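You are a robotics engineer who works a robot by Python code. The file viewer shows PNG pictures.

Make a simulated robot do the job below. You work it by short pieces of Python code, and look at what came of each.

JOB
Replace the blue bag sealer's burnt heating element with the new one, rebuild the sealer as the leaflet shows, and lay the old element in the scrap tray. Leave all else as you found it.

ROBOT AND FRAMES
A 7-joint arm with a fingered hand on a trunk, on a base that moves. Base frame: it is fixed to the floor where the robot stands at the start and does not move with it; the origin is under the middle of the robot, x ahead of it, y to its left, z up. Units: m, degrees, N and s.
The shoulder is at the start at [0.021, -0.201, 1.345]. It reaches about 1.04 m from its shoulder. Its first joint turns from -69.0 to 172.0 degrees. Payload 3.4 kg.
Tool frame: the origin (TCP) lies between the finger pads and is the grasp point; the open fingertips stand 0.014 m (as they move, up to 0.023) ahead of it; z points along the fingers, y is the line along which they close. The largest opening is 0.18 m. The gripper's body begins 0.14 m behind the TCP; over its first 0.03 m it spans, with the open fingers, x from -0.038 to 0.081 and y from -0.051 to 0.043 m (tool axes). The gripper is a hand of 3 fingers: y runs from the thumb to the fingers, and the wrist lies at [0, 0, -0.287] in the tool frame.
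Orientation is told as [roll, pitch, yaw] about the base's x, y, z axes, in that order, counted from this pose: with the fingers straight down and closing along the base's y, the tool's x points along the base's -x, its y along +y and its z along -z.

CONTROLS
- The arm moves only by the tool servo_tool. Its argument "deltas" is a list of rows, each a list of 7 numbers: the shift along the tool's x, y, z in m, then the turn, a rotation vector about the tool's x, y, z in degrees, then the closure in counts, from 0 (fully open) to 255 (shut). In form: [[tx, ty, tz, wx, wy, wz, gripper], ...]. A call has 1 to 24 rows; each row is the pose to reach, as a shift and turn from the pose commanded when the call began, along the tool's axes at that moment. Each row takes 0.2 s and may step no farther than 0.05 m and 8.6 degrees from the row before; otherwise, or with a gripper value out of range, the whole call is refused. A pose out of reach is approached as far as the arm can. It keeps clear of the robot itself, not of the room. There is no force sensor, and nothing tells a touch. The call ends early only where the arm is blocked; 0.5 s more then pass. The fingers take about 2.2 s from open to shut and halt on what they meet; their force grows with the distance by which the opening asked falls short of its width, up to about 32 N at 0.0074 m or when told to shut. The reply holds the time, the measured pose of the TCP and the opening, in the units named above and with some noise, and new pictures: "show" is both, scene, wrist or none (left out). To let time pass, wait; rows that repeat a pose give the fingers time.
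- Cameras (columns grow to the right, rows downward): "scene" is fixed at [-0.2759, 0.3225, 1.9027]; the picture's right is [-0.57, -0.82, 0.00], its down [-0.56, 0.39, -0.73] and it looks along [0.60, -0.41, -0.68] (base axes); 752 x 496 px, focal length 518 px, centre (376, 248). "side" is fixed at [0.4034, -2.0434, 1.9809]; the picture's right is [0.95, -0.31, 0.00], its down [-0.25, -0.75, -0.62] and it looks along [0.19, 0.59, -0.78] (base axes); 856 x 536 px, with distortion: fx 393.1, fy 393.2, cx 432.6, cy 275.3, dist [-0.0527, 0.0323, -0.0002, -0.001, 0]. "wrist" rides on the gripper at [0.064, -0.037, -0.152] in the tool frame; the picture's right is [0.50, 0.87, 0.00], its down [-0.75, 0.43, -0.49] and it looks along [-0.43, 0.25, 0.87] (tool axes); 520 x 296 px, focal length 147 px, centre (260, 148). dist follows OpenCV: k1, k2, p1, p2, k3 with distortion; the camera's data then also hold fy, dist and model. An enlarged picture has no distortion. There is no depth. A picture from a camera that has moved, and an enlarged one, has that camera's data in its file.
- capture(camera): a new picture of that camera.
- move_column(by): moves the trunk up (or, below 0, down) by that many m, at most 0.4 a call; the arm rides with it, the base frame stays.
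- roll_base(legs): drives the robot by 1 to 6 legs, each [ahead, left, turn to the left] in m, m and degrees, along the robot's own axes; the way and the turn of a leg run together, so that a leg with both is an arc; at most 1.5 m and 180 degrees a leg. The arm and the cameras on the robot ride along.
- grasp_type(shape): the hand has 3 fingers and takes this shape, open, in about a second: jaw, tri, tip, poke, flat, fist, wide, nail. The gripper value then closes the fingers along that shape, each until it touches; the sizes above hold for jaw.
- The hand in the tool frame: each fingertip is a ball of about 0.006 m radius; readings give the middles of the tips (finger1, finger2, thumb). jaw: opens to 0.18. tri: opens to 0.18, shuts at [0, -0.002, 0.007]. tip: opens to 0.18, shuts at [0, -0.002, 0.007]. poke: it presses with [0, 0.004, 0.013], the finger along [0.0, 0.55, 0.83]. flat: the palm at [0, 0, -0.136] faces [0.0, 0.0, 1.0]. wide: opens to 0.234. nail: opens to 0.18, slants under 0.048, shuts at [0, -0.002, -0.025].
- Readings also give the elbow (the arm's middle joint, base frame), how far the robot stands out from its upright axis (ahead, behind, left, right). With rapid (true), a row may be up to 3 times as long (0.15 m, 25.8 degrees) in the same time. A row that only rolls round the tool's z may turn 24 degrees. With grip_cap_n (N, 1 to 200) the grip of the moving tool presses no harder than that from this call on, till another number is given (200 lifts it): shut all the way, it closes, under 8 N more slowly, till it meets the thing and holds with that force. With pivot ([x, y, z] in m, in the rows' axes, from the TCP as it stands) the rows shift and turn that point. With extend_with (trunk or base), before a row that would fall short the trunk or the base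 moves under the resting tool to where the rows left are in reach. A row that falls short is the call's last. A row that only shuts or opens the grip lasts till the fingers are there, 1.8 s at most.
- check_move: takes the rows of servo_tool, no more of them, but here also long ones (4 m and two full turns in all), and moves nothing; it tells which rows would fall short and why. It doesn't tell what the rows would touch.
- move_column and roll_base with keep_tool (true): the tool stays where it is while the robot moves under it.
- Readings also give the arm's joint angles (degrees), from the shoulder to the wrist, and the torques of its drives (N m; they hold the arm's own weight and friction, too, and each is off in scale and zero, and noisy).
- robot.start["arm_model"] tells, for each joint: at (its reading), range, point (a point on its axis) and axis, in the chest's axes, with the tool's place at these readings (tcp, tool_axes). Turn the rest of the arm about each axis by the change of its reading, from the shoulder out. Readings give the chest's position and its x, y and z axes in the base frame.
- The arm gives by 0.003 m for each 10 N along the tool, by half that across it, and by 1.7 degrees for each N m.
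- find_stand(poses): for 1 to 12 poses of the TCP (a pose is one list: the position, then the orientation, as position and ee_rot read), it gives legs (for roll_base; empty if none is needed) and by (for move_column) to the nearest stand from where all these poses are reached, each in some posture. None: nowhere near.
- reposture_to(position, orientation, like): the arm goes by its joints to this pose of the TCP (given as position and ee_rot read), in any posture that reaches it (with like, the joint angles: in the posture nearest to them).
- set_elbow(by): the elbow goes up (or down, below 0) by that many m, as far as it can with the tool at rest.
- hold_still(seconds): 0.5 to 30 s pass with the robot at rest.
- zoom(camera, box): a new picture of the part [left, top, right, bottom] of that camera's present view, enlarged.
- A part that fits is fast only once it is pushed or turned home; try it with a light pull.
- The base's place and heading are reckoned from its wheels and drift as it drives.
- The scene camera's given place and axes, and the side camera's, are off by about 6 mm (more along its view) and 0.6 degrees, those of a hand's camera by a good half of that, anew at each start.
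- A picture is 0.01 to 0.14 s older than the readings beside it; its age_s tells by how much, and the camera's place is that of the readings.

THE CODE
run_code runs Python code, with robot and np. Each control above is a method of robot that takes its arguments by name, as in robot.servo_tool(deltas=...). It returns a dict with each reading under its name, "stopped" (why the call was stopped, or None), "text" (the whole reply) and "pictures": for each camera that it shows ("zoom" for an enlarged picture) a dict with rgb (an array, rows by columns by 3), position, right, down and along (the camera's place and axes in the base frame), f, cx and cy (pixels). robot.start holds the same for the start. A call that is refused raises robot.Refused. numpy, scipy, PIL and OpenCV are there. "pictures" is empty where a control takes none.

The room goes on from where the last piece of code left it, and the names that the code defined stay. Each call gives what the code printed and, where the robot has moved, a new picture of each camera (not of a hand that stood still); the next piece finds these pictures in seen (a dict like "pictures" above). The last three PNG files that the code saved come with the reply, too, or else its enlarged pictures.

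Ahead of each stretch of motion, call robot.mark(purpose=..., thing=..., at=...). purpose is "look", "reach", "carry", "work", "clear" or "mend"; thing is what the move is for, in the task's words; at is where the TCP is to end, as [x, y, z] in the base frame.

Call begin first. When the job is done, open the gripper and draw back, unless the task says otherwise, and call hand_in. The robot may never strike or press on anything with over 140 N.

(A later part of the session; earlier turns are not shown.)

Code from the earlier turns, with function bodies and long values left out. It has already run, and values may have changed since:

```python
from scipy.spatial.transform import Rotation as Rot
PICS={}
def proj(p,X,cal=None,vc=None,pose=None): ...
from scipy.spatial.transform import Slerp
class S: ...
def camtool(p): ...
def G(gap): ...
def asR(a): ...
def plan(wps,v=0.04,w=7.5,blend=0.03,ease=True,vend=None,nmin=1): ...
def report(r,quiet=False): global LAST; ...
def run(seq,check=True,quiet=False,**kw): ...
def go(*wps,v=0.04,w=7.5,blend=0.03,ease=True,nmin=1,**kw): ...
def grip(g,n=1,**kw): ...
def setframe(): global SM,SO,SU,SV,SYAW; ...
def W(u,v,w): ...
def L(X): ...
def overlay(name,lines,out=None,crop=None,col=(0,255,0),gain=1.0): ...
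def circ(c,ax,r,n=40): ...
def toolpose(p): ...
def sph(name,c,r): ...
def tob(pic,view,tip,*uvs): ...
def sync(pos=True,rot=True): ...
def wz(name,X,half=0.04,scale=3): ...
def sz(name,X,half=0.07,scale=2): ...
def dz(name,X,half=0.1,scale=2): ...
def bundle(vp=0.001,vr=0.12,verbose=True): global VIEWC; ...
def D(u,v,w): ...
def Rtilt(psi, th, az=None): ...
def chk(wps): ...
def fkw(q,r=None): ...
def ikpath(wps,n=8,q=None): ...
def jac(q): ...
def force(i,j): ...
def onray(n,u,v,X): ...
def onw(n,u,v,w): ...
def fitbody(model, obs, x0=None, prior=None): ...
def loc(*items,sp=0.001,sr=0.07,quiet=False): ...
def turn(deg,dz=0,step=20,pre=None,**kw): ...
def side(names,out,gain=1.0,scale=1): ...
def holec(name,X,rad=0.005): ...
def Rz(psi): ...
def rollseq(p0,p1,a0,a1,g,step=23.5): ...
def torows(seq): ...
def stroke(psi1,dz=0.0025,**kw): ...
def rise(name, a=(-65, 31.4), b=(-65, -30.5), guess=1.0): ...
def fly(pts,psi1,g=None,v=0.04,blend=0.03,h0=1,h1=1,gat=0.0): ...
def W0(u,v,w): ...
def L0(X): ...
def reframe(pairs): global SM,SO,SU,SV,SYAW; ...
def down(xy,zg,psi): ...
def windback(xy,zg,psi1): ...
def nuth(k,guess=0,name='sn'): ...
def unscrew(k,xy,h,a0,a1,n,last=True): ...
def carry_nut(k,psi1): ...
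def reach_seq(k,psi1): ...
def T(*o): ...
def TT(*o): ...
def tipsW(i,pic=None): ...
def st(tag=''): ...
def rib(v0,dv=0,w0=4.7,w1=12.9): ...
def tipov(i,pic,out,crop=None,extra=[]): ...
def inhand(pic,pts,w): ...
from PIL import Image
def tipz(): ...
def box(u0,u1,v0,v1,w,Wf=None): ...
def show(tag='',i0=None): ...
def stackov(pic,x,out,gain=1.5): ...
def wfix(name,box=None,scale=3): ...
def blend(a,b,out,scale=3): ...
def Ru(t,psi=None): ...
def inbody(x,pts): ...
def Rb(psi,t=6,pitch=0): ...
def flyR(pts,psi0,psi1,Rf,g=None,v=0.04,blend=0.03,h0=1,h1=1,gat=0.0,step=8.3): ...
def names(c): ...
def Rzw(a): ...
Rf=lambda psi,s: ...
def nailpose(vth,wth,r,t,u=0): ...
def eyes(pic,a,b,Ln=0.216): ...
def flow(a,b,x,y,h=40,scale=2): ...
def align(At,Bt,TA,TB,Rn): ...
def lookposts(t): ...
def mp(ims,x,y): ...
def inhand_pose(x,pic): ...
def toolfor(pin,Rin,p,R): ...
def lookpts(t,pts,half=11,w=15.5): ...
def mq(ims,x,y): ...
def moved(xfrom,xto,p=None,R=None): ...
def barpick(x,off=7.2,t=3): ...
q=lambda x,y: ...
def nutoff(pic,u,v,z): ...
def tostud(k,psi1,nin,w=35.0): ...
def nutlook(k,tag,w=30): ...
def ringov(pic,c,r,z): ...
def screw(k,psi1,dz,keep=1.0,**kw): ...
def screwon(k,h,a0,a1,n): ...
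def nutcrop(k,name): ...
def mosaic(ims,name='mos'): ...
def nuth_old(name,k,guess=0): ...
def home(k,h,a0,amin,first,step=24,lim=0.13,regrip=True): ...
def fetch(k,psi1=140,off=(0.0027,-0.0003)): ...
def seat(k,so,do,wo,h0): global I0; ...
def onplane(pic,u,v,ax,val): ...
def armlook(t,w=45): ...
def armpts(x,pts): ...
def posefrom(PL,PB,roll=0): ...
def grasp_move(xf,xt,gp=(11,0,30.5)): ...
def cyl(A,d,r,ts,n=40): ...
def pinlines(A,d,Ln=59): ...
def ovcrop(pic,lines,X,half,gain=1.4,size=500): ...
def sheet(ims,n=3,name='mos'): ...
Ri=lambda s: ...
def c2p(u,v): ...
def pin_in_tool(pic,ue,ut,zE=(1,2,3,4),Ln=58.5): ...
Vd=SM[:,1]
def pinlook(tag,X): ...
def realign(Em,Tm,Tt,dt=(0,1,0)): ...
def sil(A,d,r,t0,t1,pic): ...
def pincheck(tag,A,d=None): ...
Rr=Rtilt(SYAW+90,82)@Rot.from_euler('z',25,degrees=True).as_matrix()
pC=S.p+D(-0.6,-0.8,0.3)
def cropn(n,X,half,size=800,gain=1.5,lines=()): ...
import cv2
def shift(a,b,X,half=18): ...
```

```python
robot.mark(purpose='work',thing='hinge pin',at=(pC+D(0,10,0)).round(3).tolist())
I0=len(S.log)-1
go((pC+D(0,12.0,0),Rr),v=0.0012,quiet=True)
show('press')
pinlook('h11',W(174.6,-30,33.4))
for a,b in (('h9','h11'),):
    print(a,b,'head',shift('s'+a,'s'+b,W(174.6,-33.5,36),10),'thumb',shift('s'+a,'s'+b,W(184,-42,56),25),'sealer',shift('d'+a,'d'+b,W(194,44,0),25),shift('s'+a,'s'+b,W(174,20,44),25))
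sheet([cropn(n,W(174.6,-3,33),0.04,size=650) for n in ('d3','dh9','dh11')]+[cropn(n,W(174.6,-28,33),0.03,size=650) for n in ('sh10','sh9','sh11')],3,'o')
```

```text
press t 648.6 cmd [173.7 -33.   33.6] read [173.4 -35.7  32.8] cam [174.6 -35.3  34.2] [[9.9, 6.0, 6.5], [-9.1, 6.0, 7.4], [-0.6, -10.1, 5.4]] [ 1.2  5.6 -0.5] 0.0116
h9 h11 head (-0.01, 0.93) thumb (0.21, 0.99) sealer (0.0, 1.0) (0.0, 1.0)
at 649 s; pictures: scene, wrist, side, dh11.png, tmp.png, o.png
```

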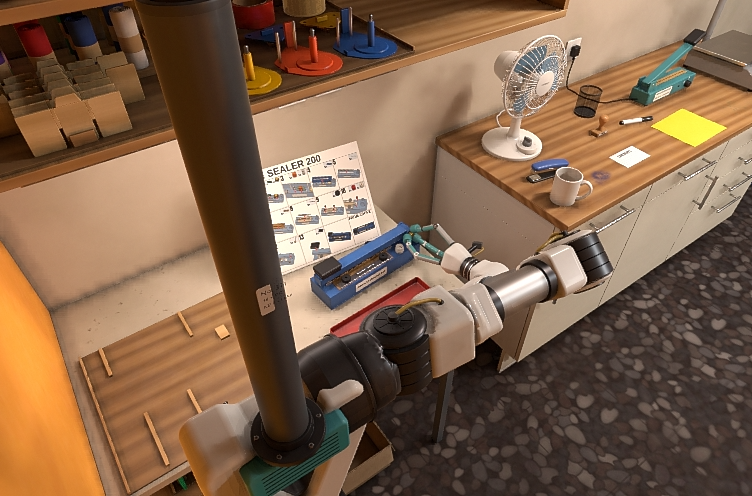

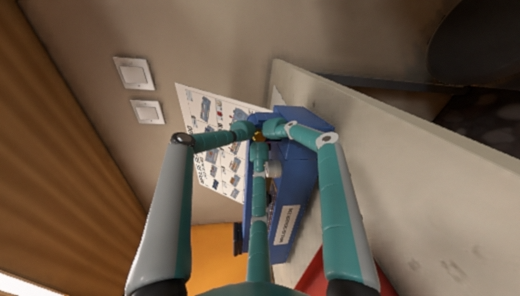

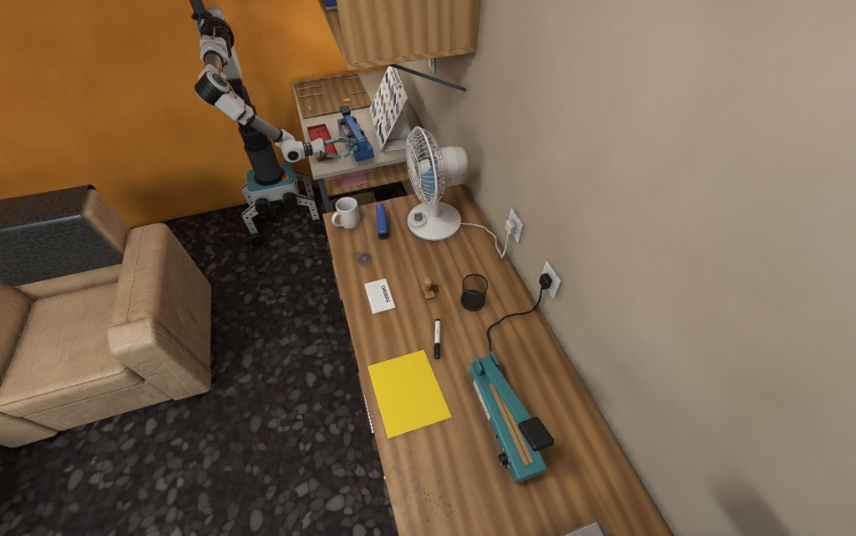

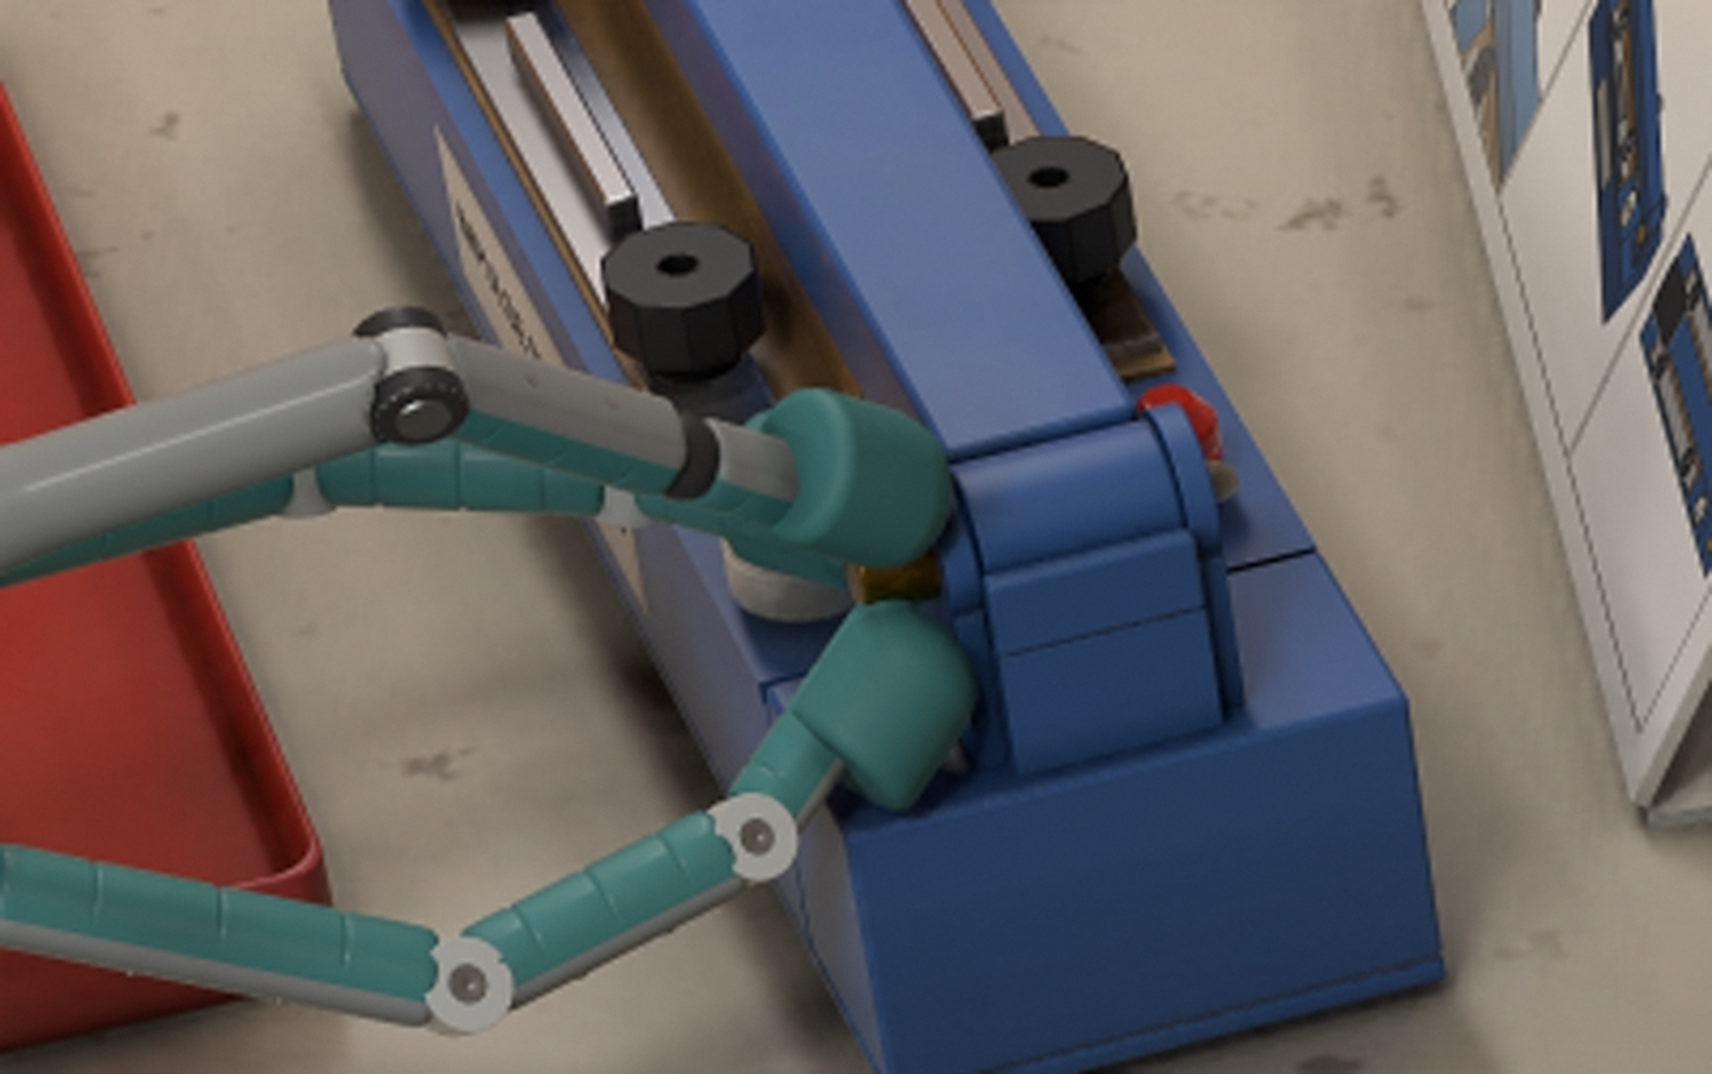

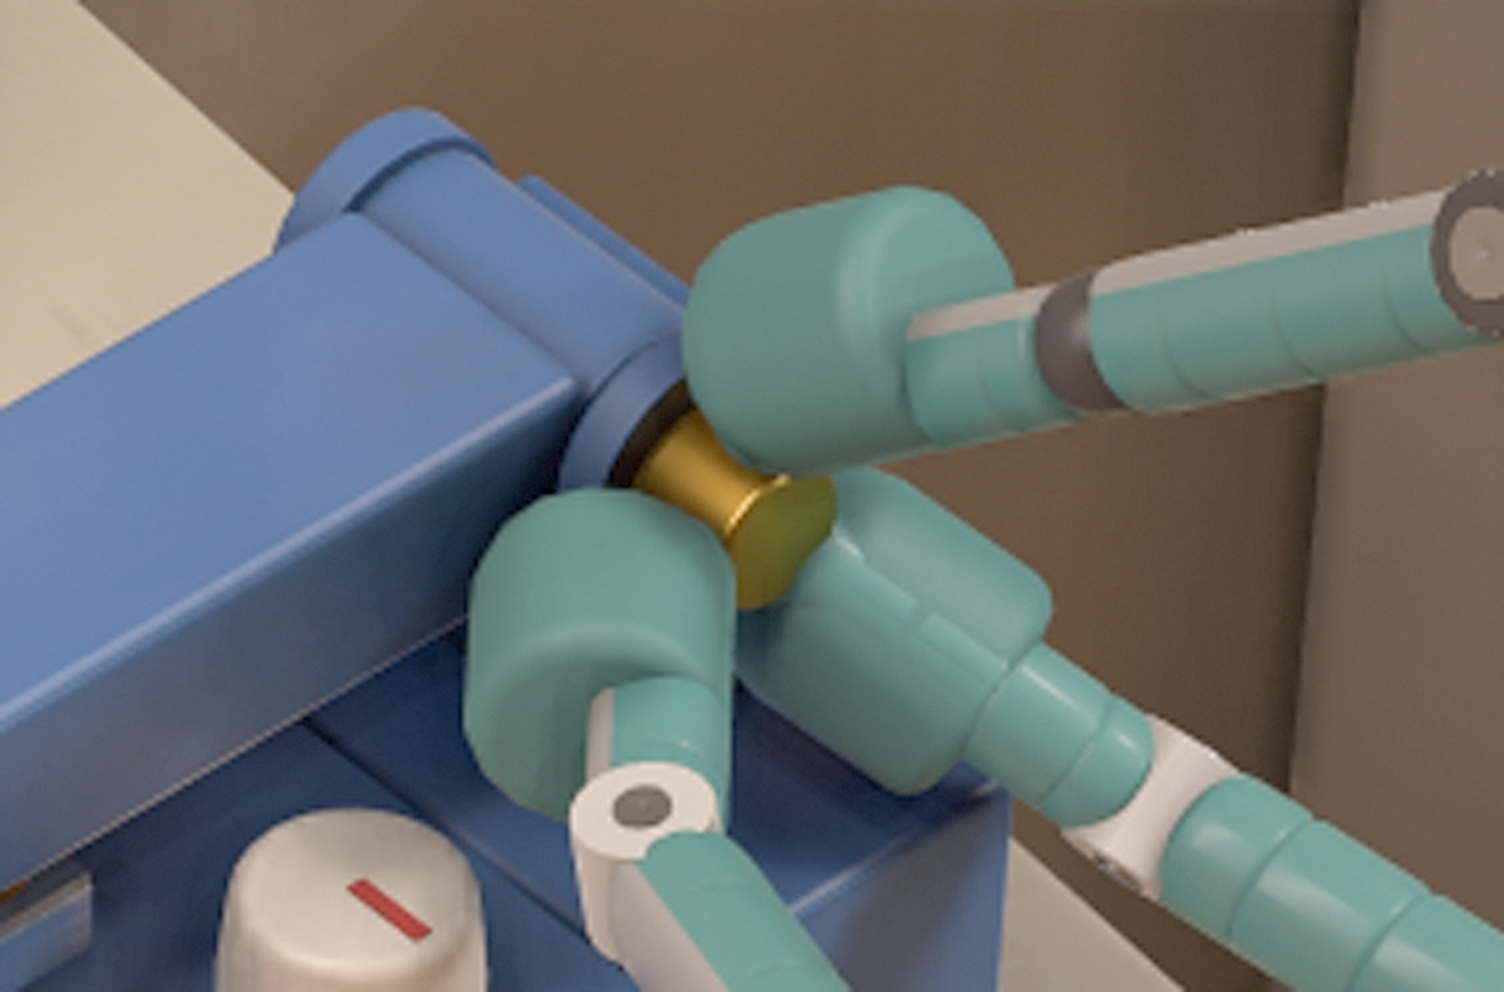

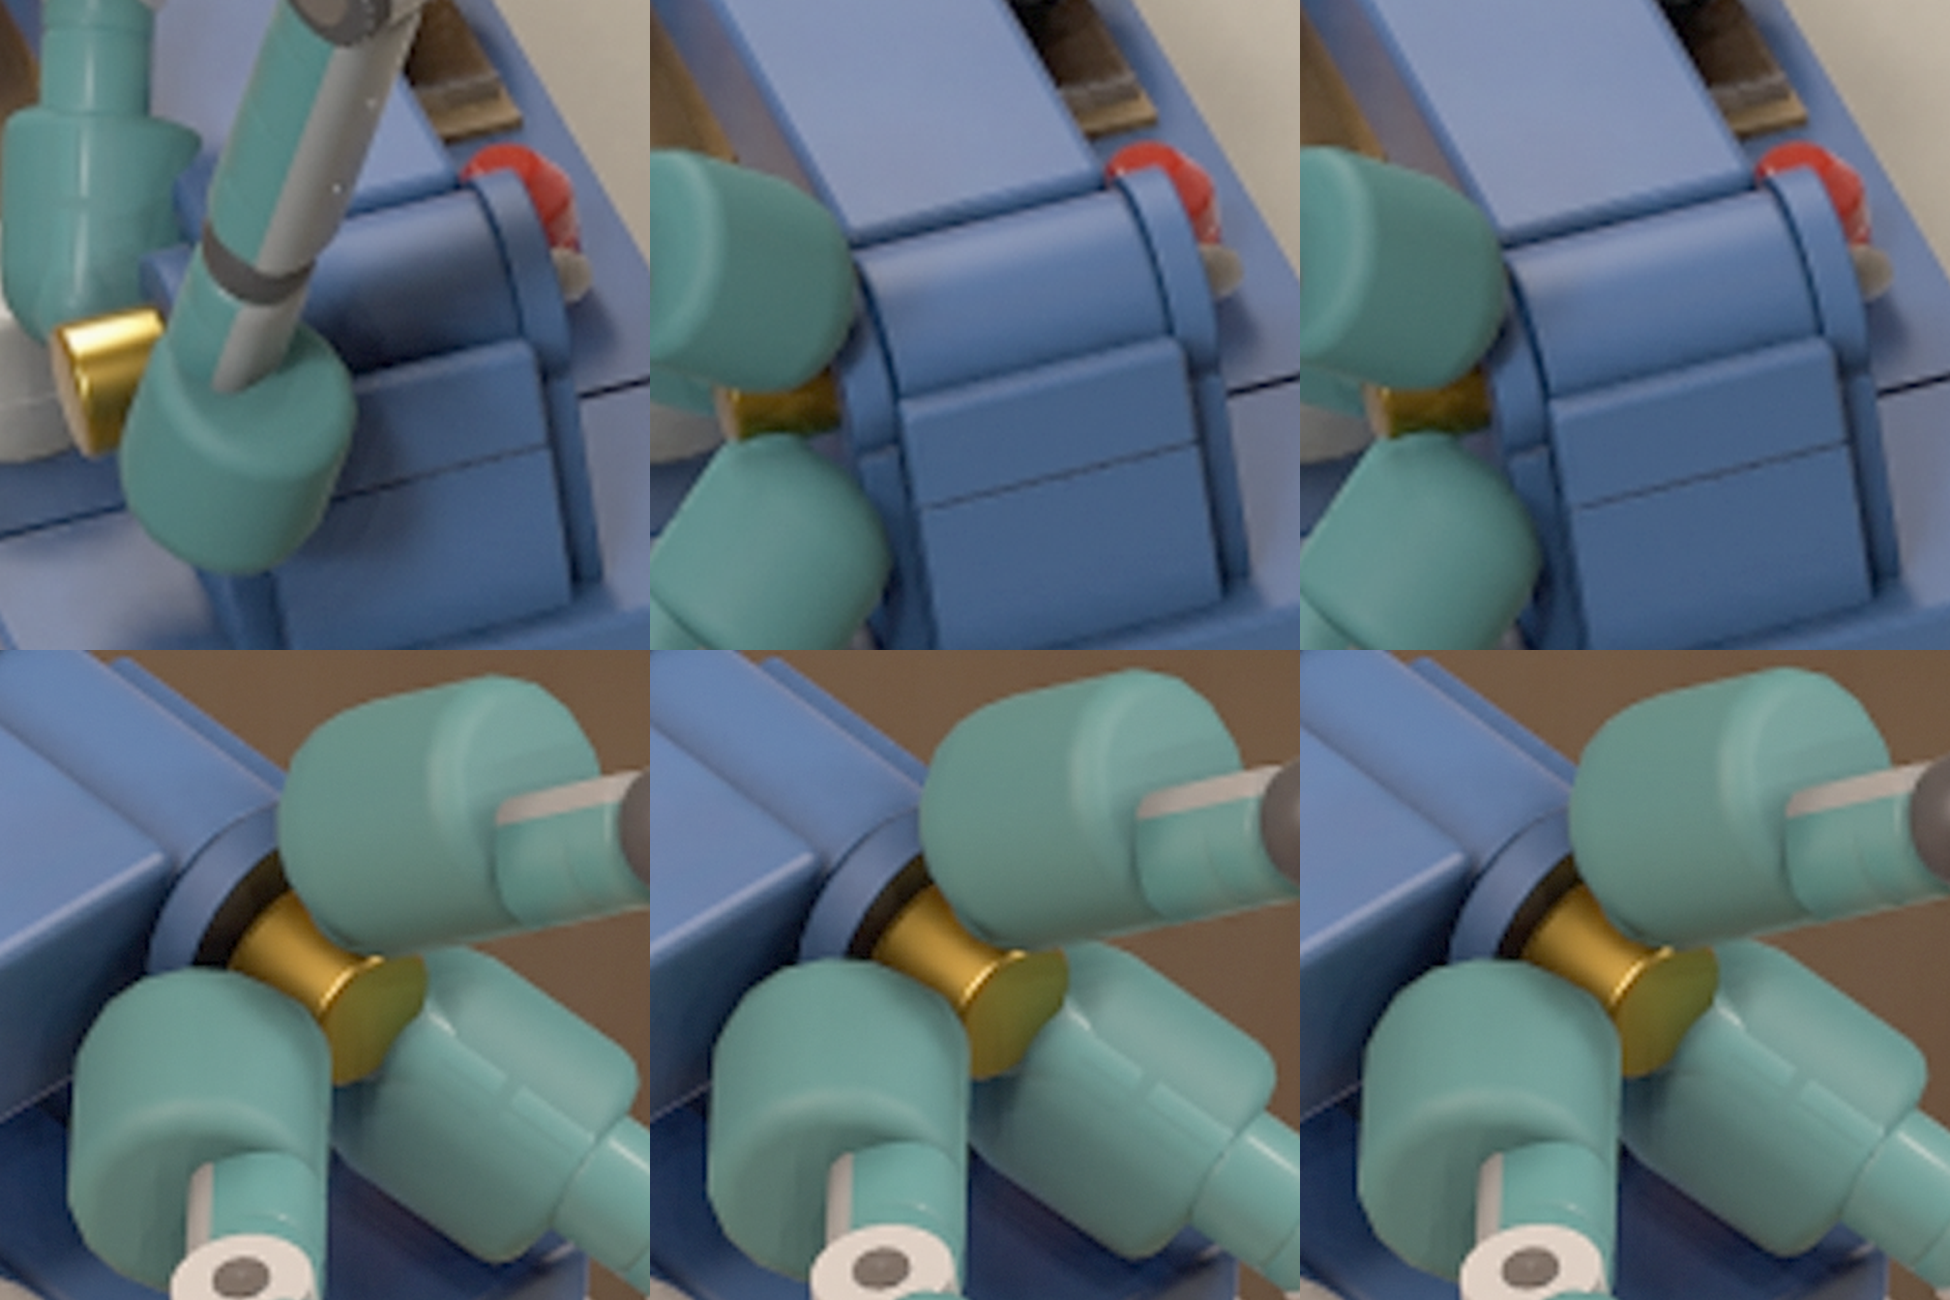

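```python
pE=pC+D(0,9.7,0)
Rf=Rtilt(SYAW+90,62)@Rot.from_euler('z',25,degrees=True).as_matrix()
pF=W(190,-150,170)
wps=[(pE+D(0,-25,2),Rr,G(0.03)),(W(180,-110,85),Slerp([0,1],Rot.from_matrix([Rr,Rf]))(0.5).as_matrix(),G(0.09)),(pF,Rf,0)]
ikpath([w[:2] for w in wps])
print(robot.check_move(deltas=torows([(pE,Rr,255)]+wps))['text'])
robot.mark(purpose='clear',thing='hinge pin',at=pF.round(3).tolist())
run([(pC+D(0,10.8,0),Rr,255),(pE,Rr,255)],check=False,quiet=True,grip_cap_n=3)
seq=[(pE,Rr,G(0.017)),(pE,Rr,G(0.024))]
g0=S.g;S.g=G(0.024);seq+=plan(wps,v=[0.012,0.03,0.03],w=5);S.g=g0
run(seq,quiet=True)
show()
sz('sf1',W(174.6,-10,33.4),half=0.06,scale=2);dz('df1',W(174.6,-10,33.4),half=0.06,scale=2)
```

```text
[ 0.536 -0.388  0.921] [  78.   98. -132.   99.   80.   47. -155.] 0.0 elbow [ 0.04 -0.34  1.25]
[ 0.487 -0.399  0.971] [  71.  113. -116.  109.   65.   27. -143.] 0.0 elbow [-0.04 -0.32  1.3 ]
[ 0.448 -0.413  1.056] [  47.  125.  -92.  114.   48.   24. -116.] 0.0 elbow [-0.06 -0.29  1.4 ]
every row is in reach
fingertips at the last pose, as now bent (base frame): [[0.452, -0.418, 1.044], [0.454, -0.4, 1.051], [0.459, -0.414, 1.061]]
 t 654.6 cmd [ 190. -150.  170.] read [ 188.4 -149.4  170.1] cam [ 190.  -149.1  168.4] [[84.4, 48.0, 7.3], [-83.2, 47.5, 6.6], [-0.1, -96.0, 6.6]] [ -1.4 -17.4   7.4] 0.18
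at 655 s; pictures: scene, wrist, side, sf1.png, df1.png
```

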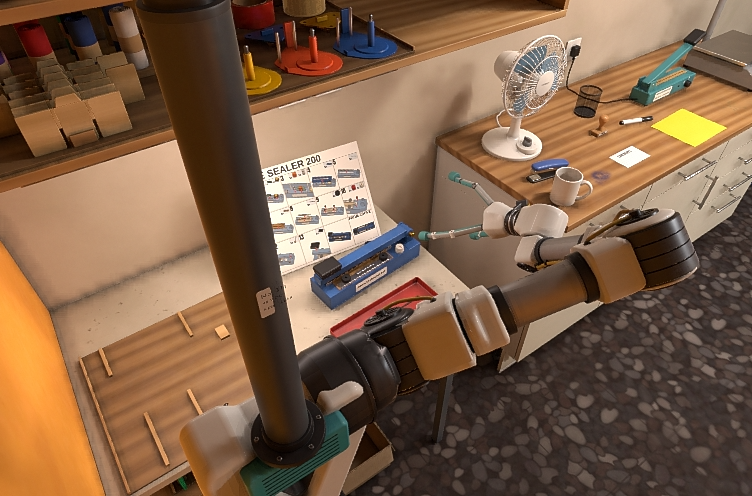

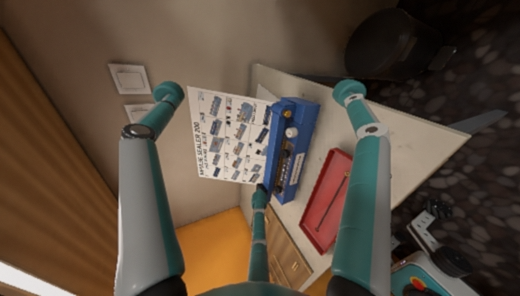

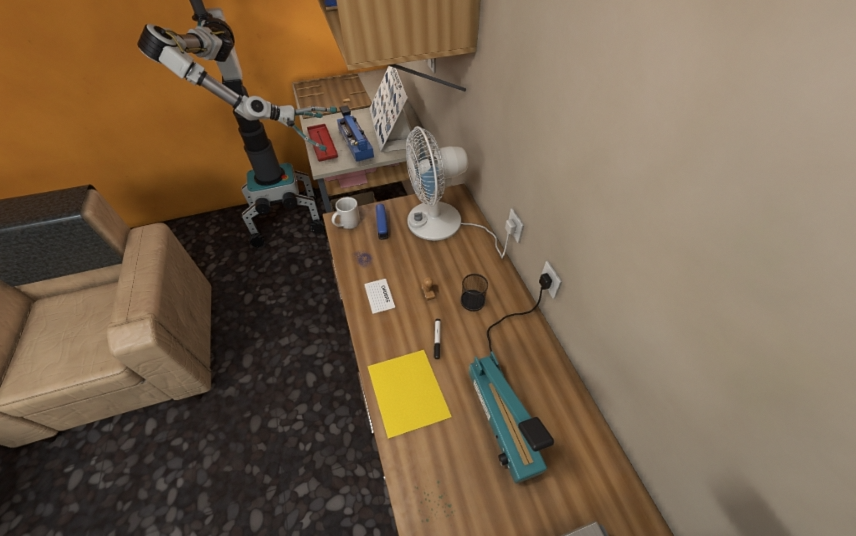

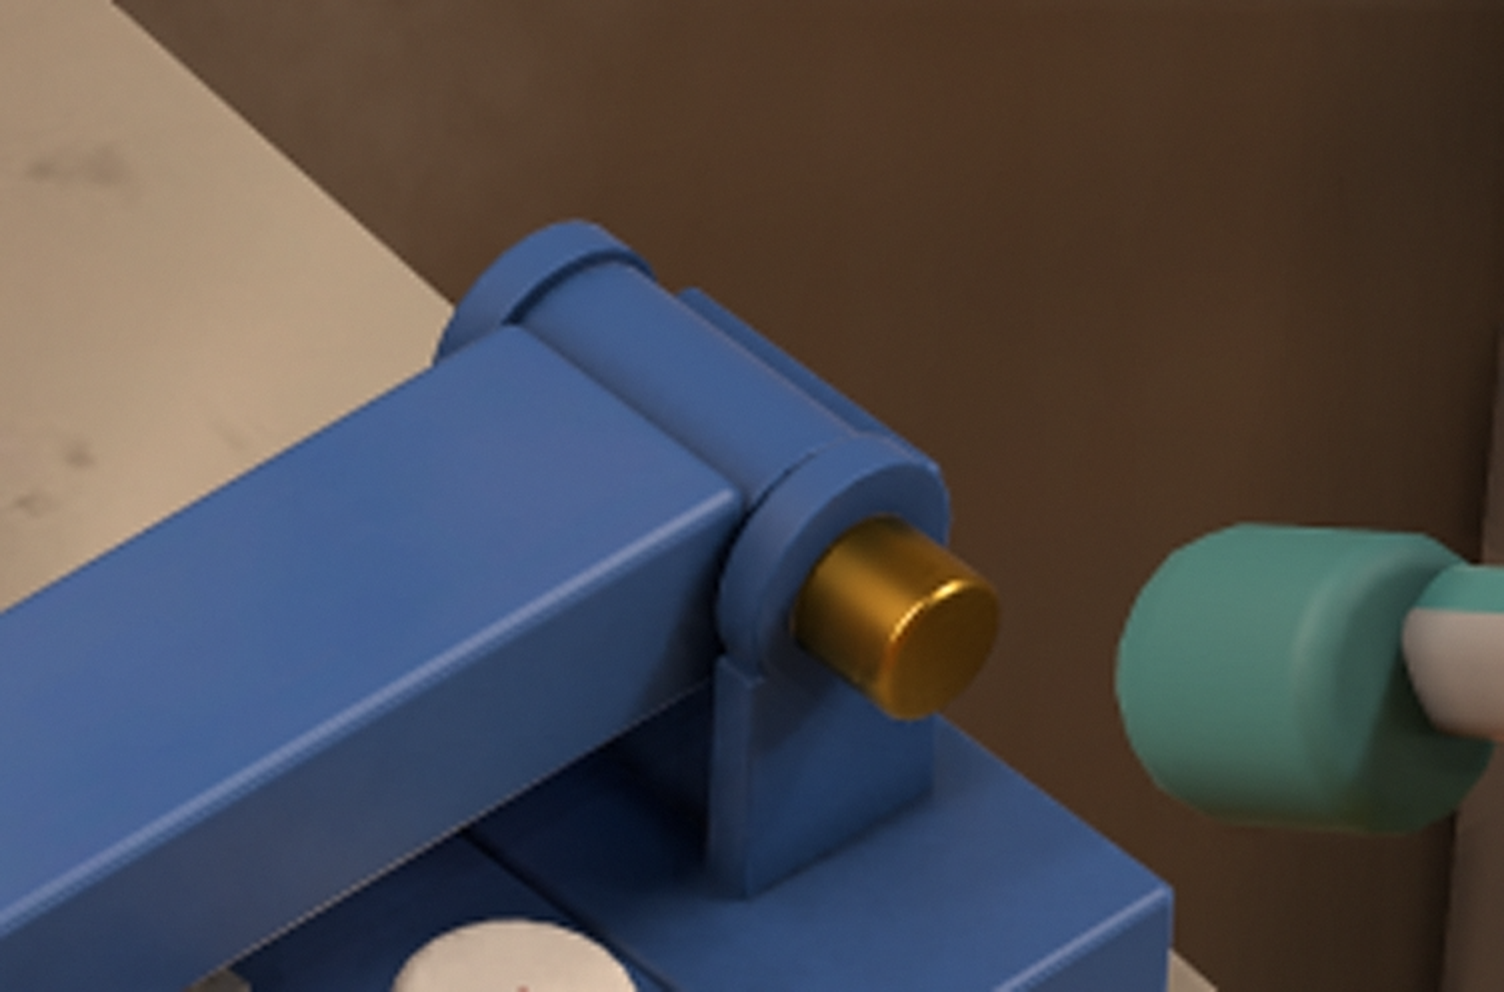

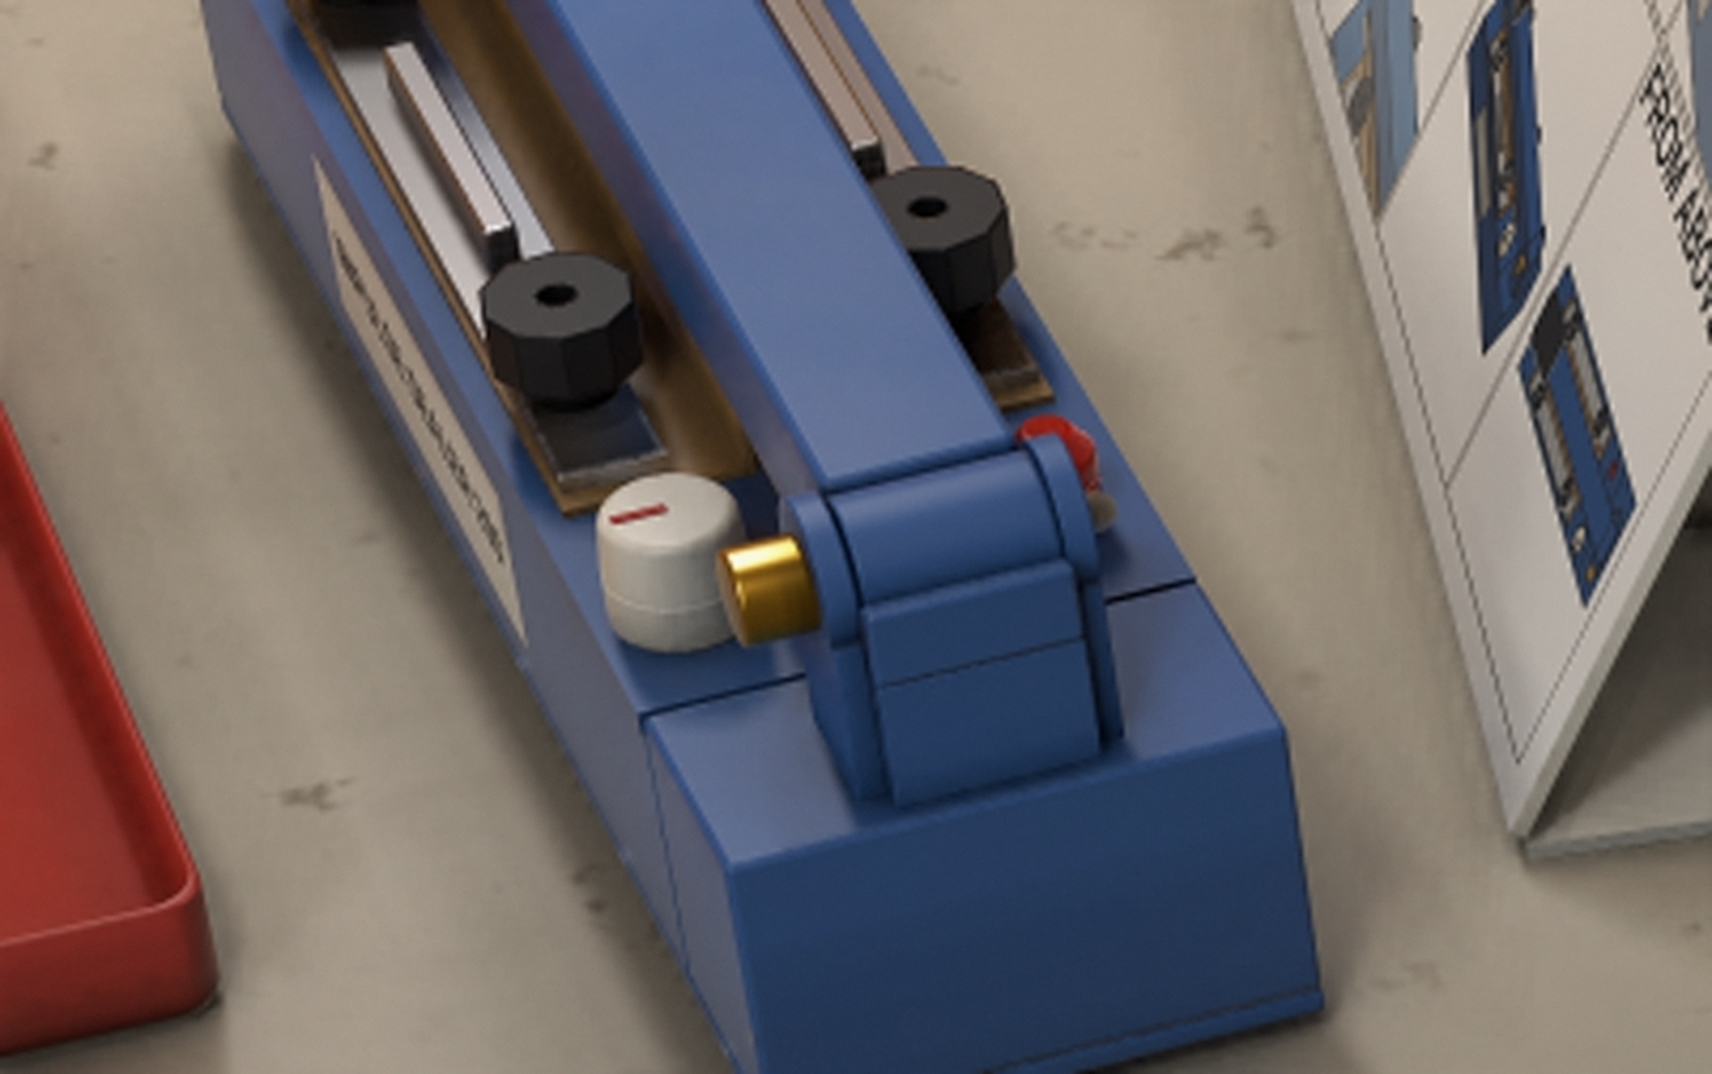

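```python
print('end',T(('sf1',945,650),('df1',731,598)))
dz('df2',W(40,-30,0),half=0.2,scale=2)
sz('sf2',W(20,-20,10),half=0.22,scale=2)
wz('wf2',W(40,-70,-10),half=0.3,scale=3)
a=robot.start['pictures']['side']['rgb'];b=robot.capture(camera='side')['pictures']['side']['rgb']
dif=np.abs(a.astype(int)-b.astype(int)).max(2)
im=Image.new('RGB',(856*2,536*2));im.paste(Image.fromarray(a),(0,0));im.paste(Image.fromarray(b),(856,0));im.paste(Image.fromarray(np.clip(dif*4,0,255).astype('uint8')).convert('RGB'),(0,536))
im.paste(cropn('d3',W(174.6,-3,33),0.04,size=428),(856,536));im.paste(cropn('df1',W(174.6,-3,33),0.04,size=428),(856+428,536))
Image.open('sf2.png').save('f1.png');Image.open('wf2.png').save('f2.png');im.save('f3.png')
```

```text
end (array([174.8, -33.4,  32.7]), 0.1)
at 655 s; pictures: f1.png, f2.png, f3.png
```

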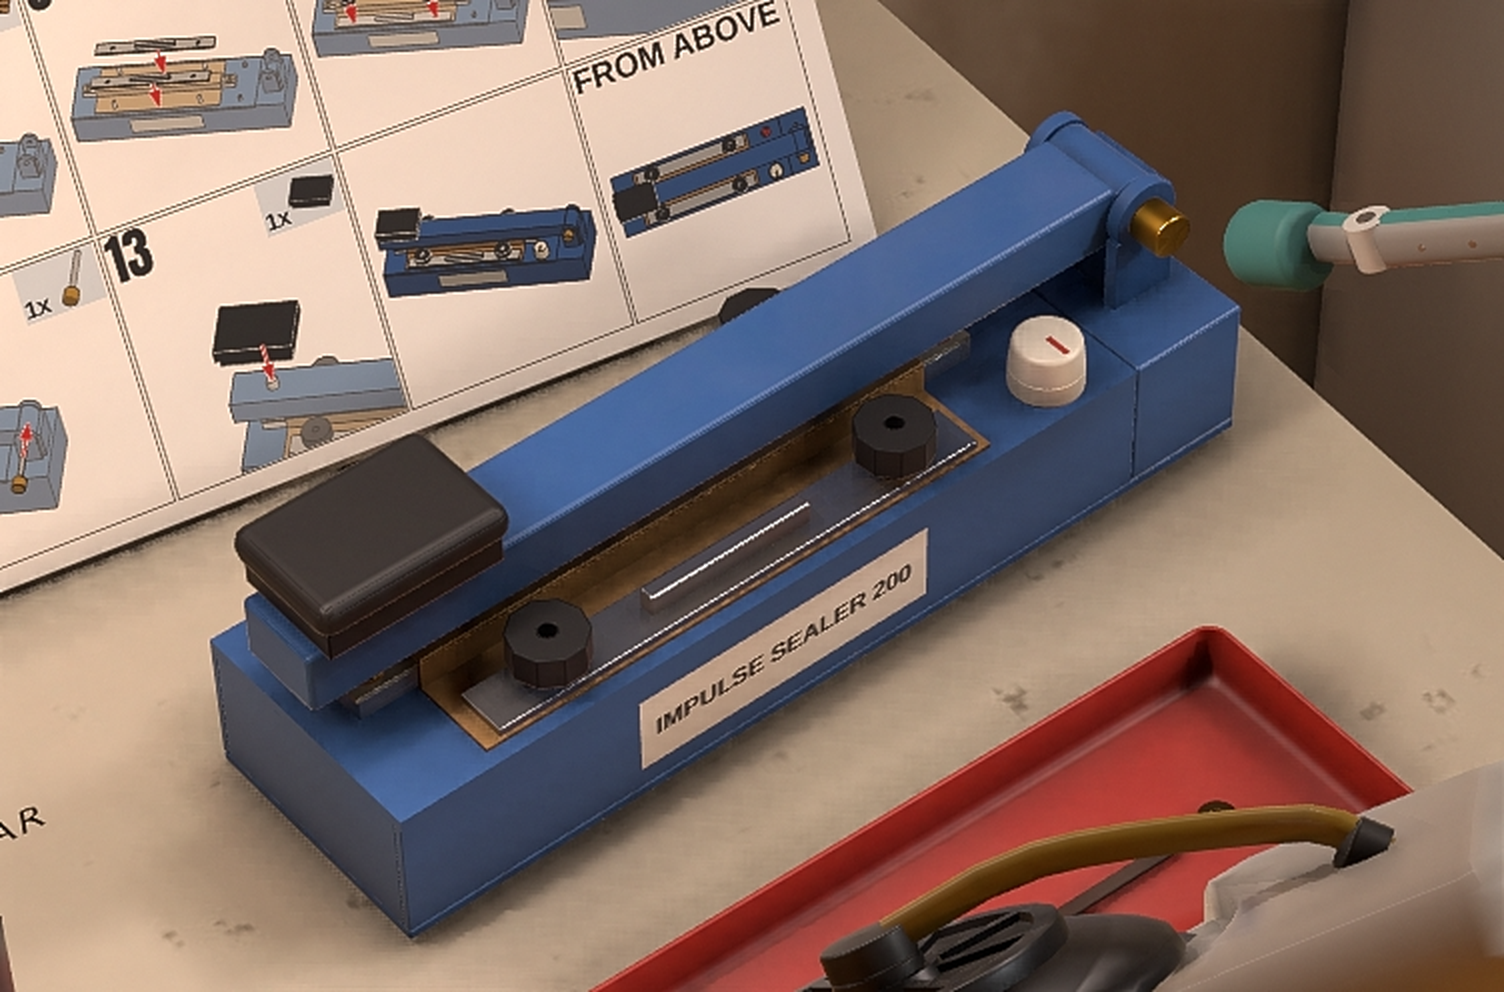

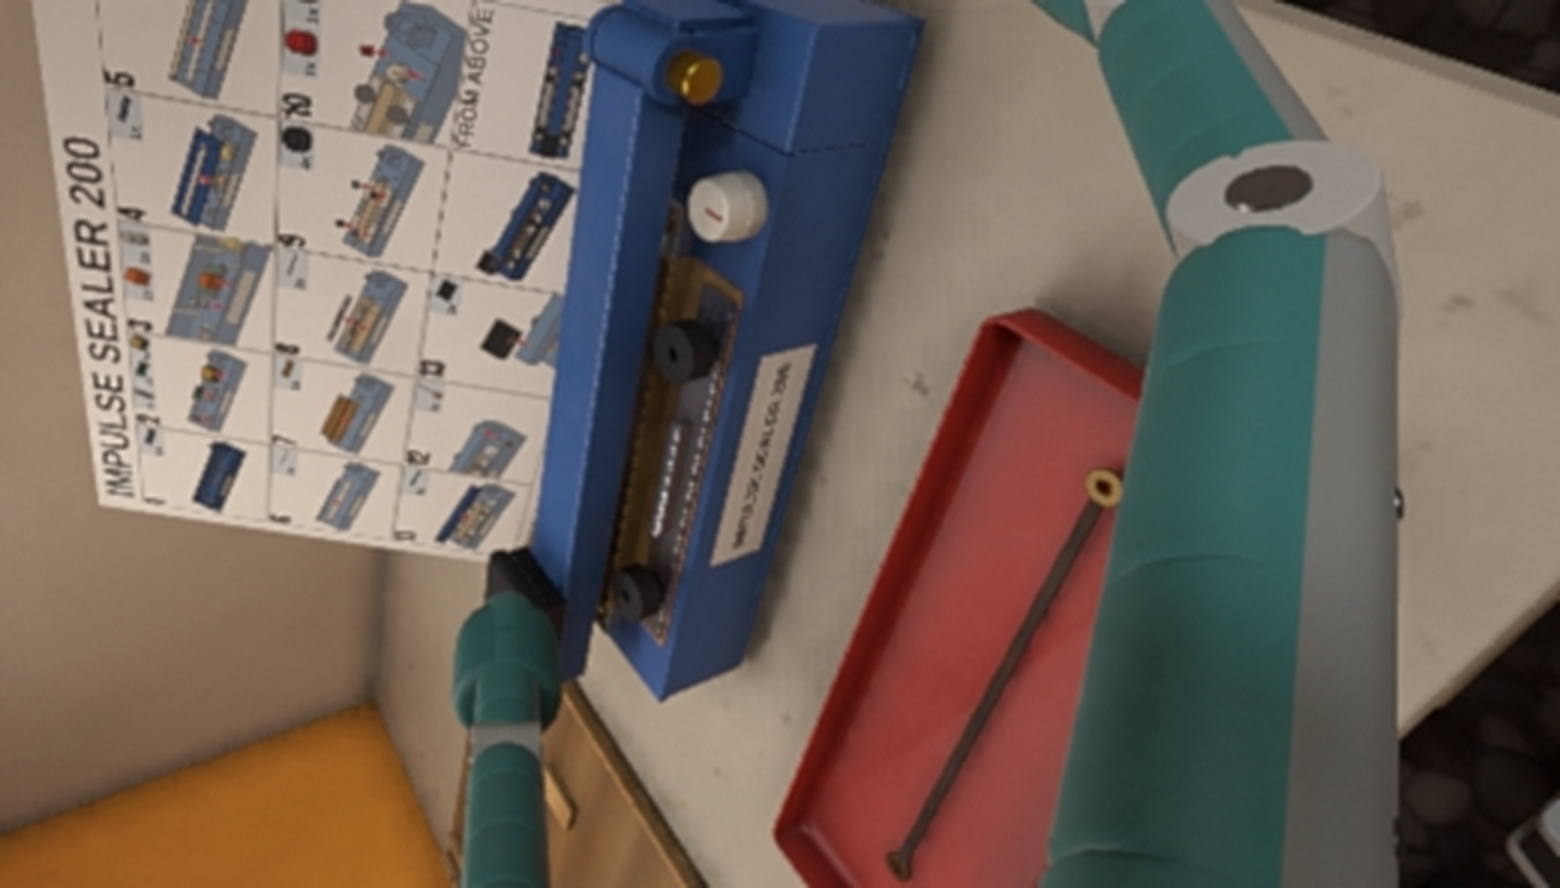

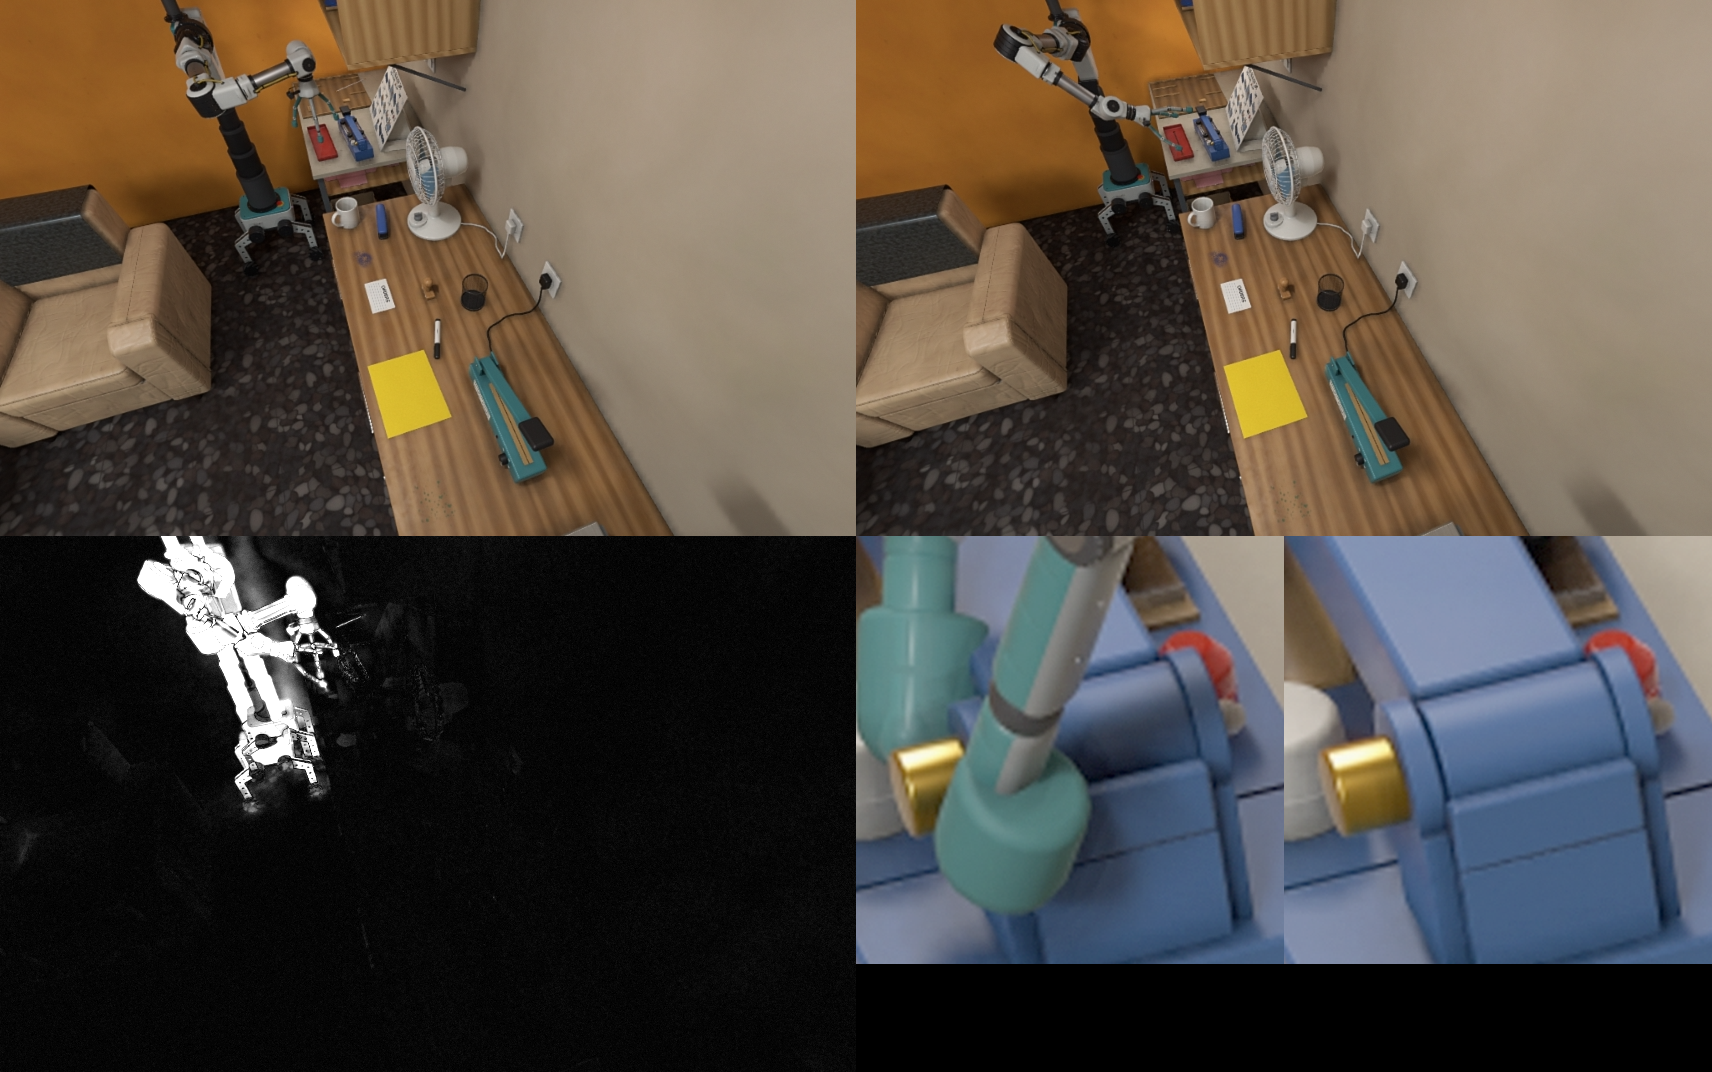

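Request:
hand_in()

```text
Handed in.
```

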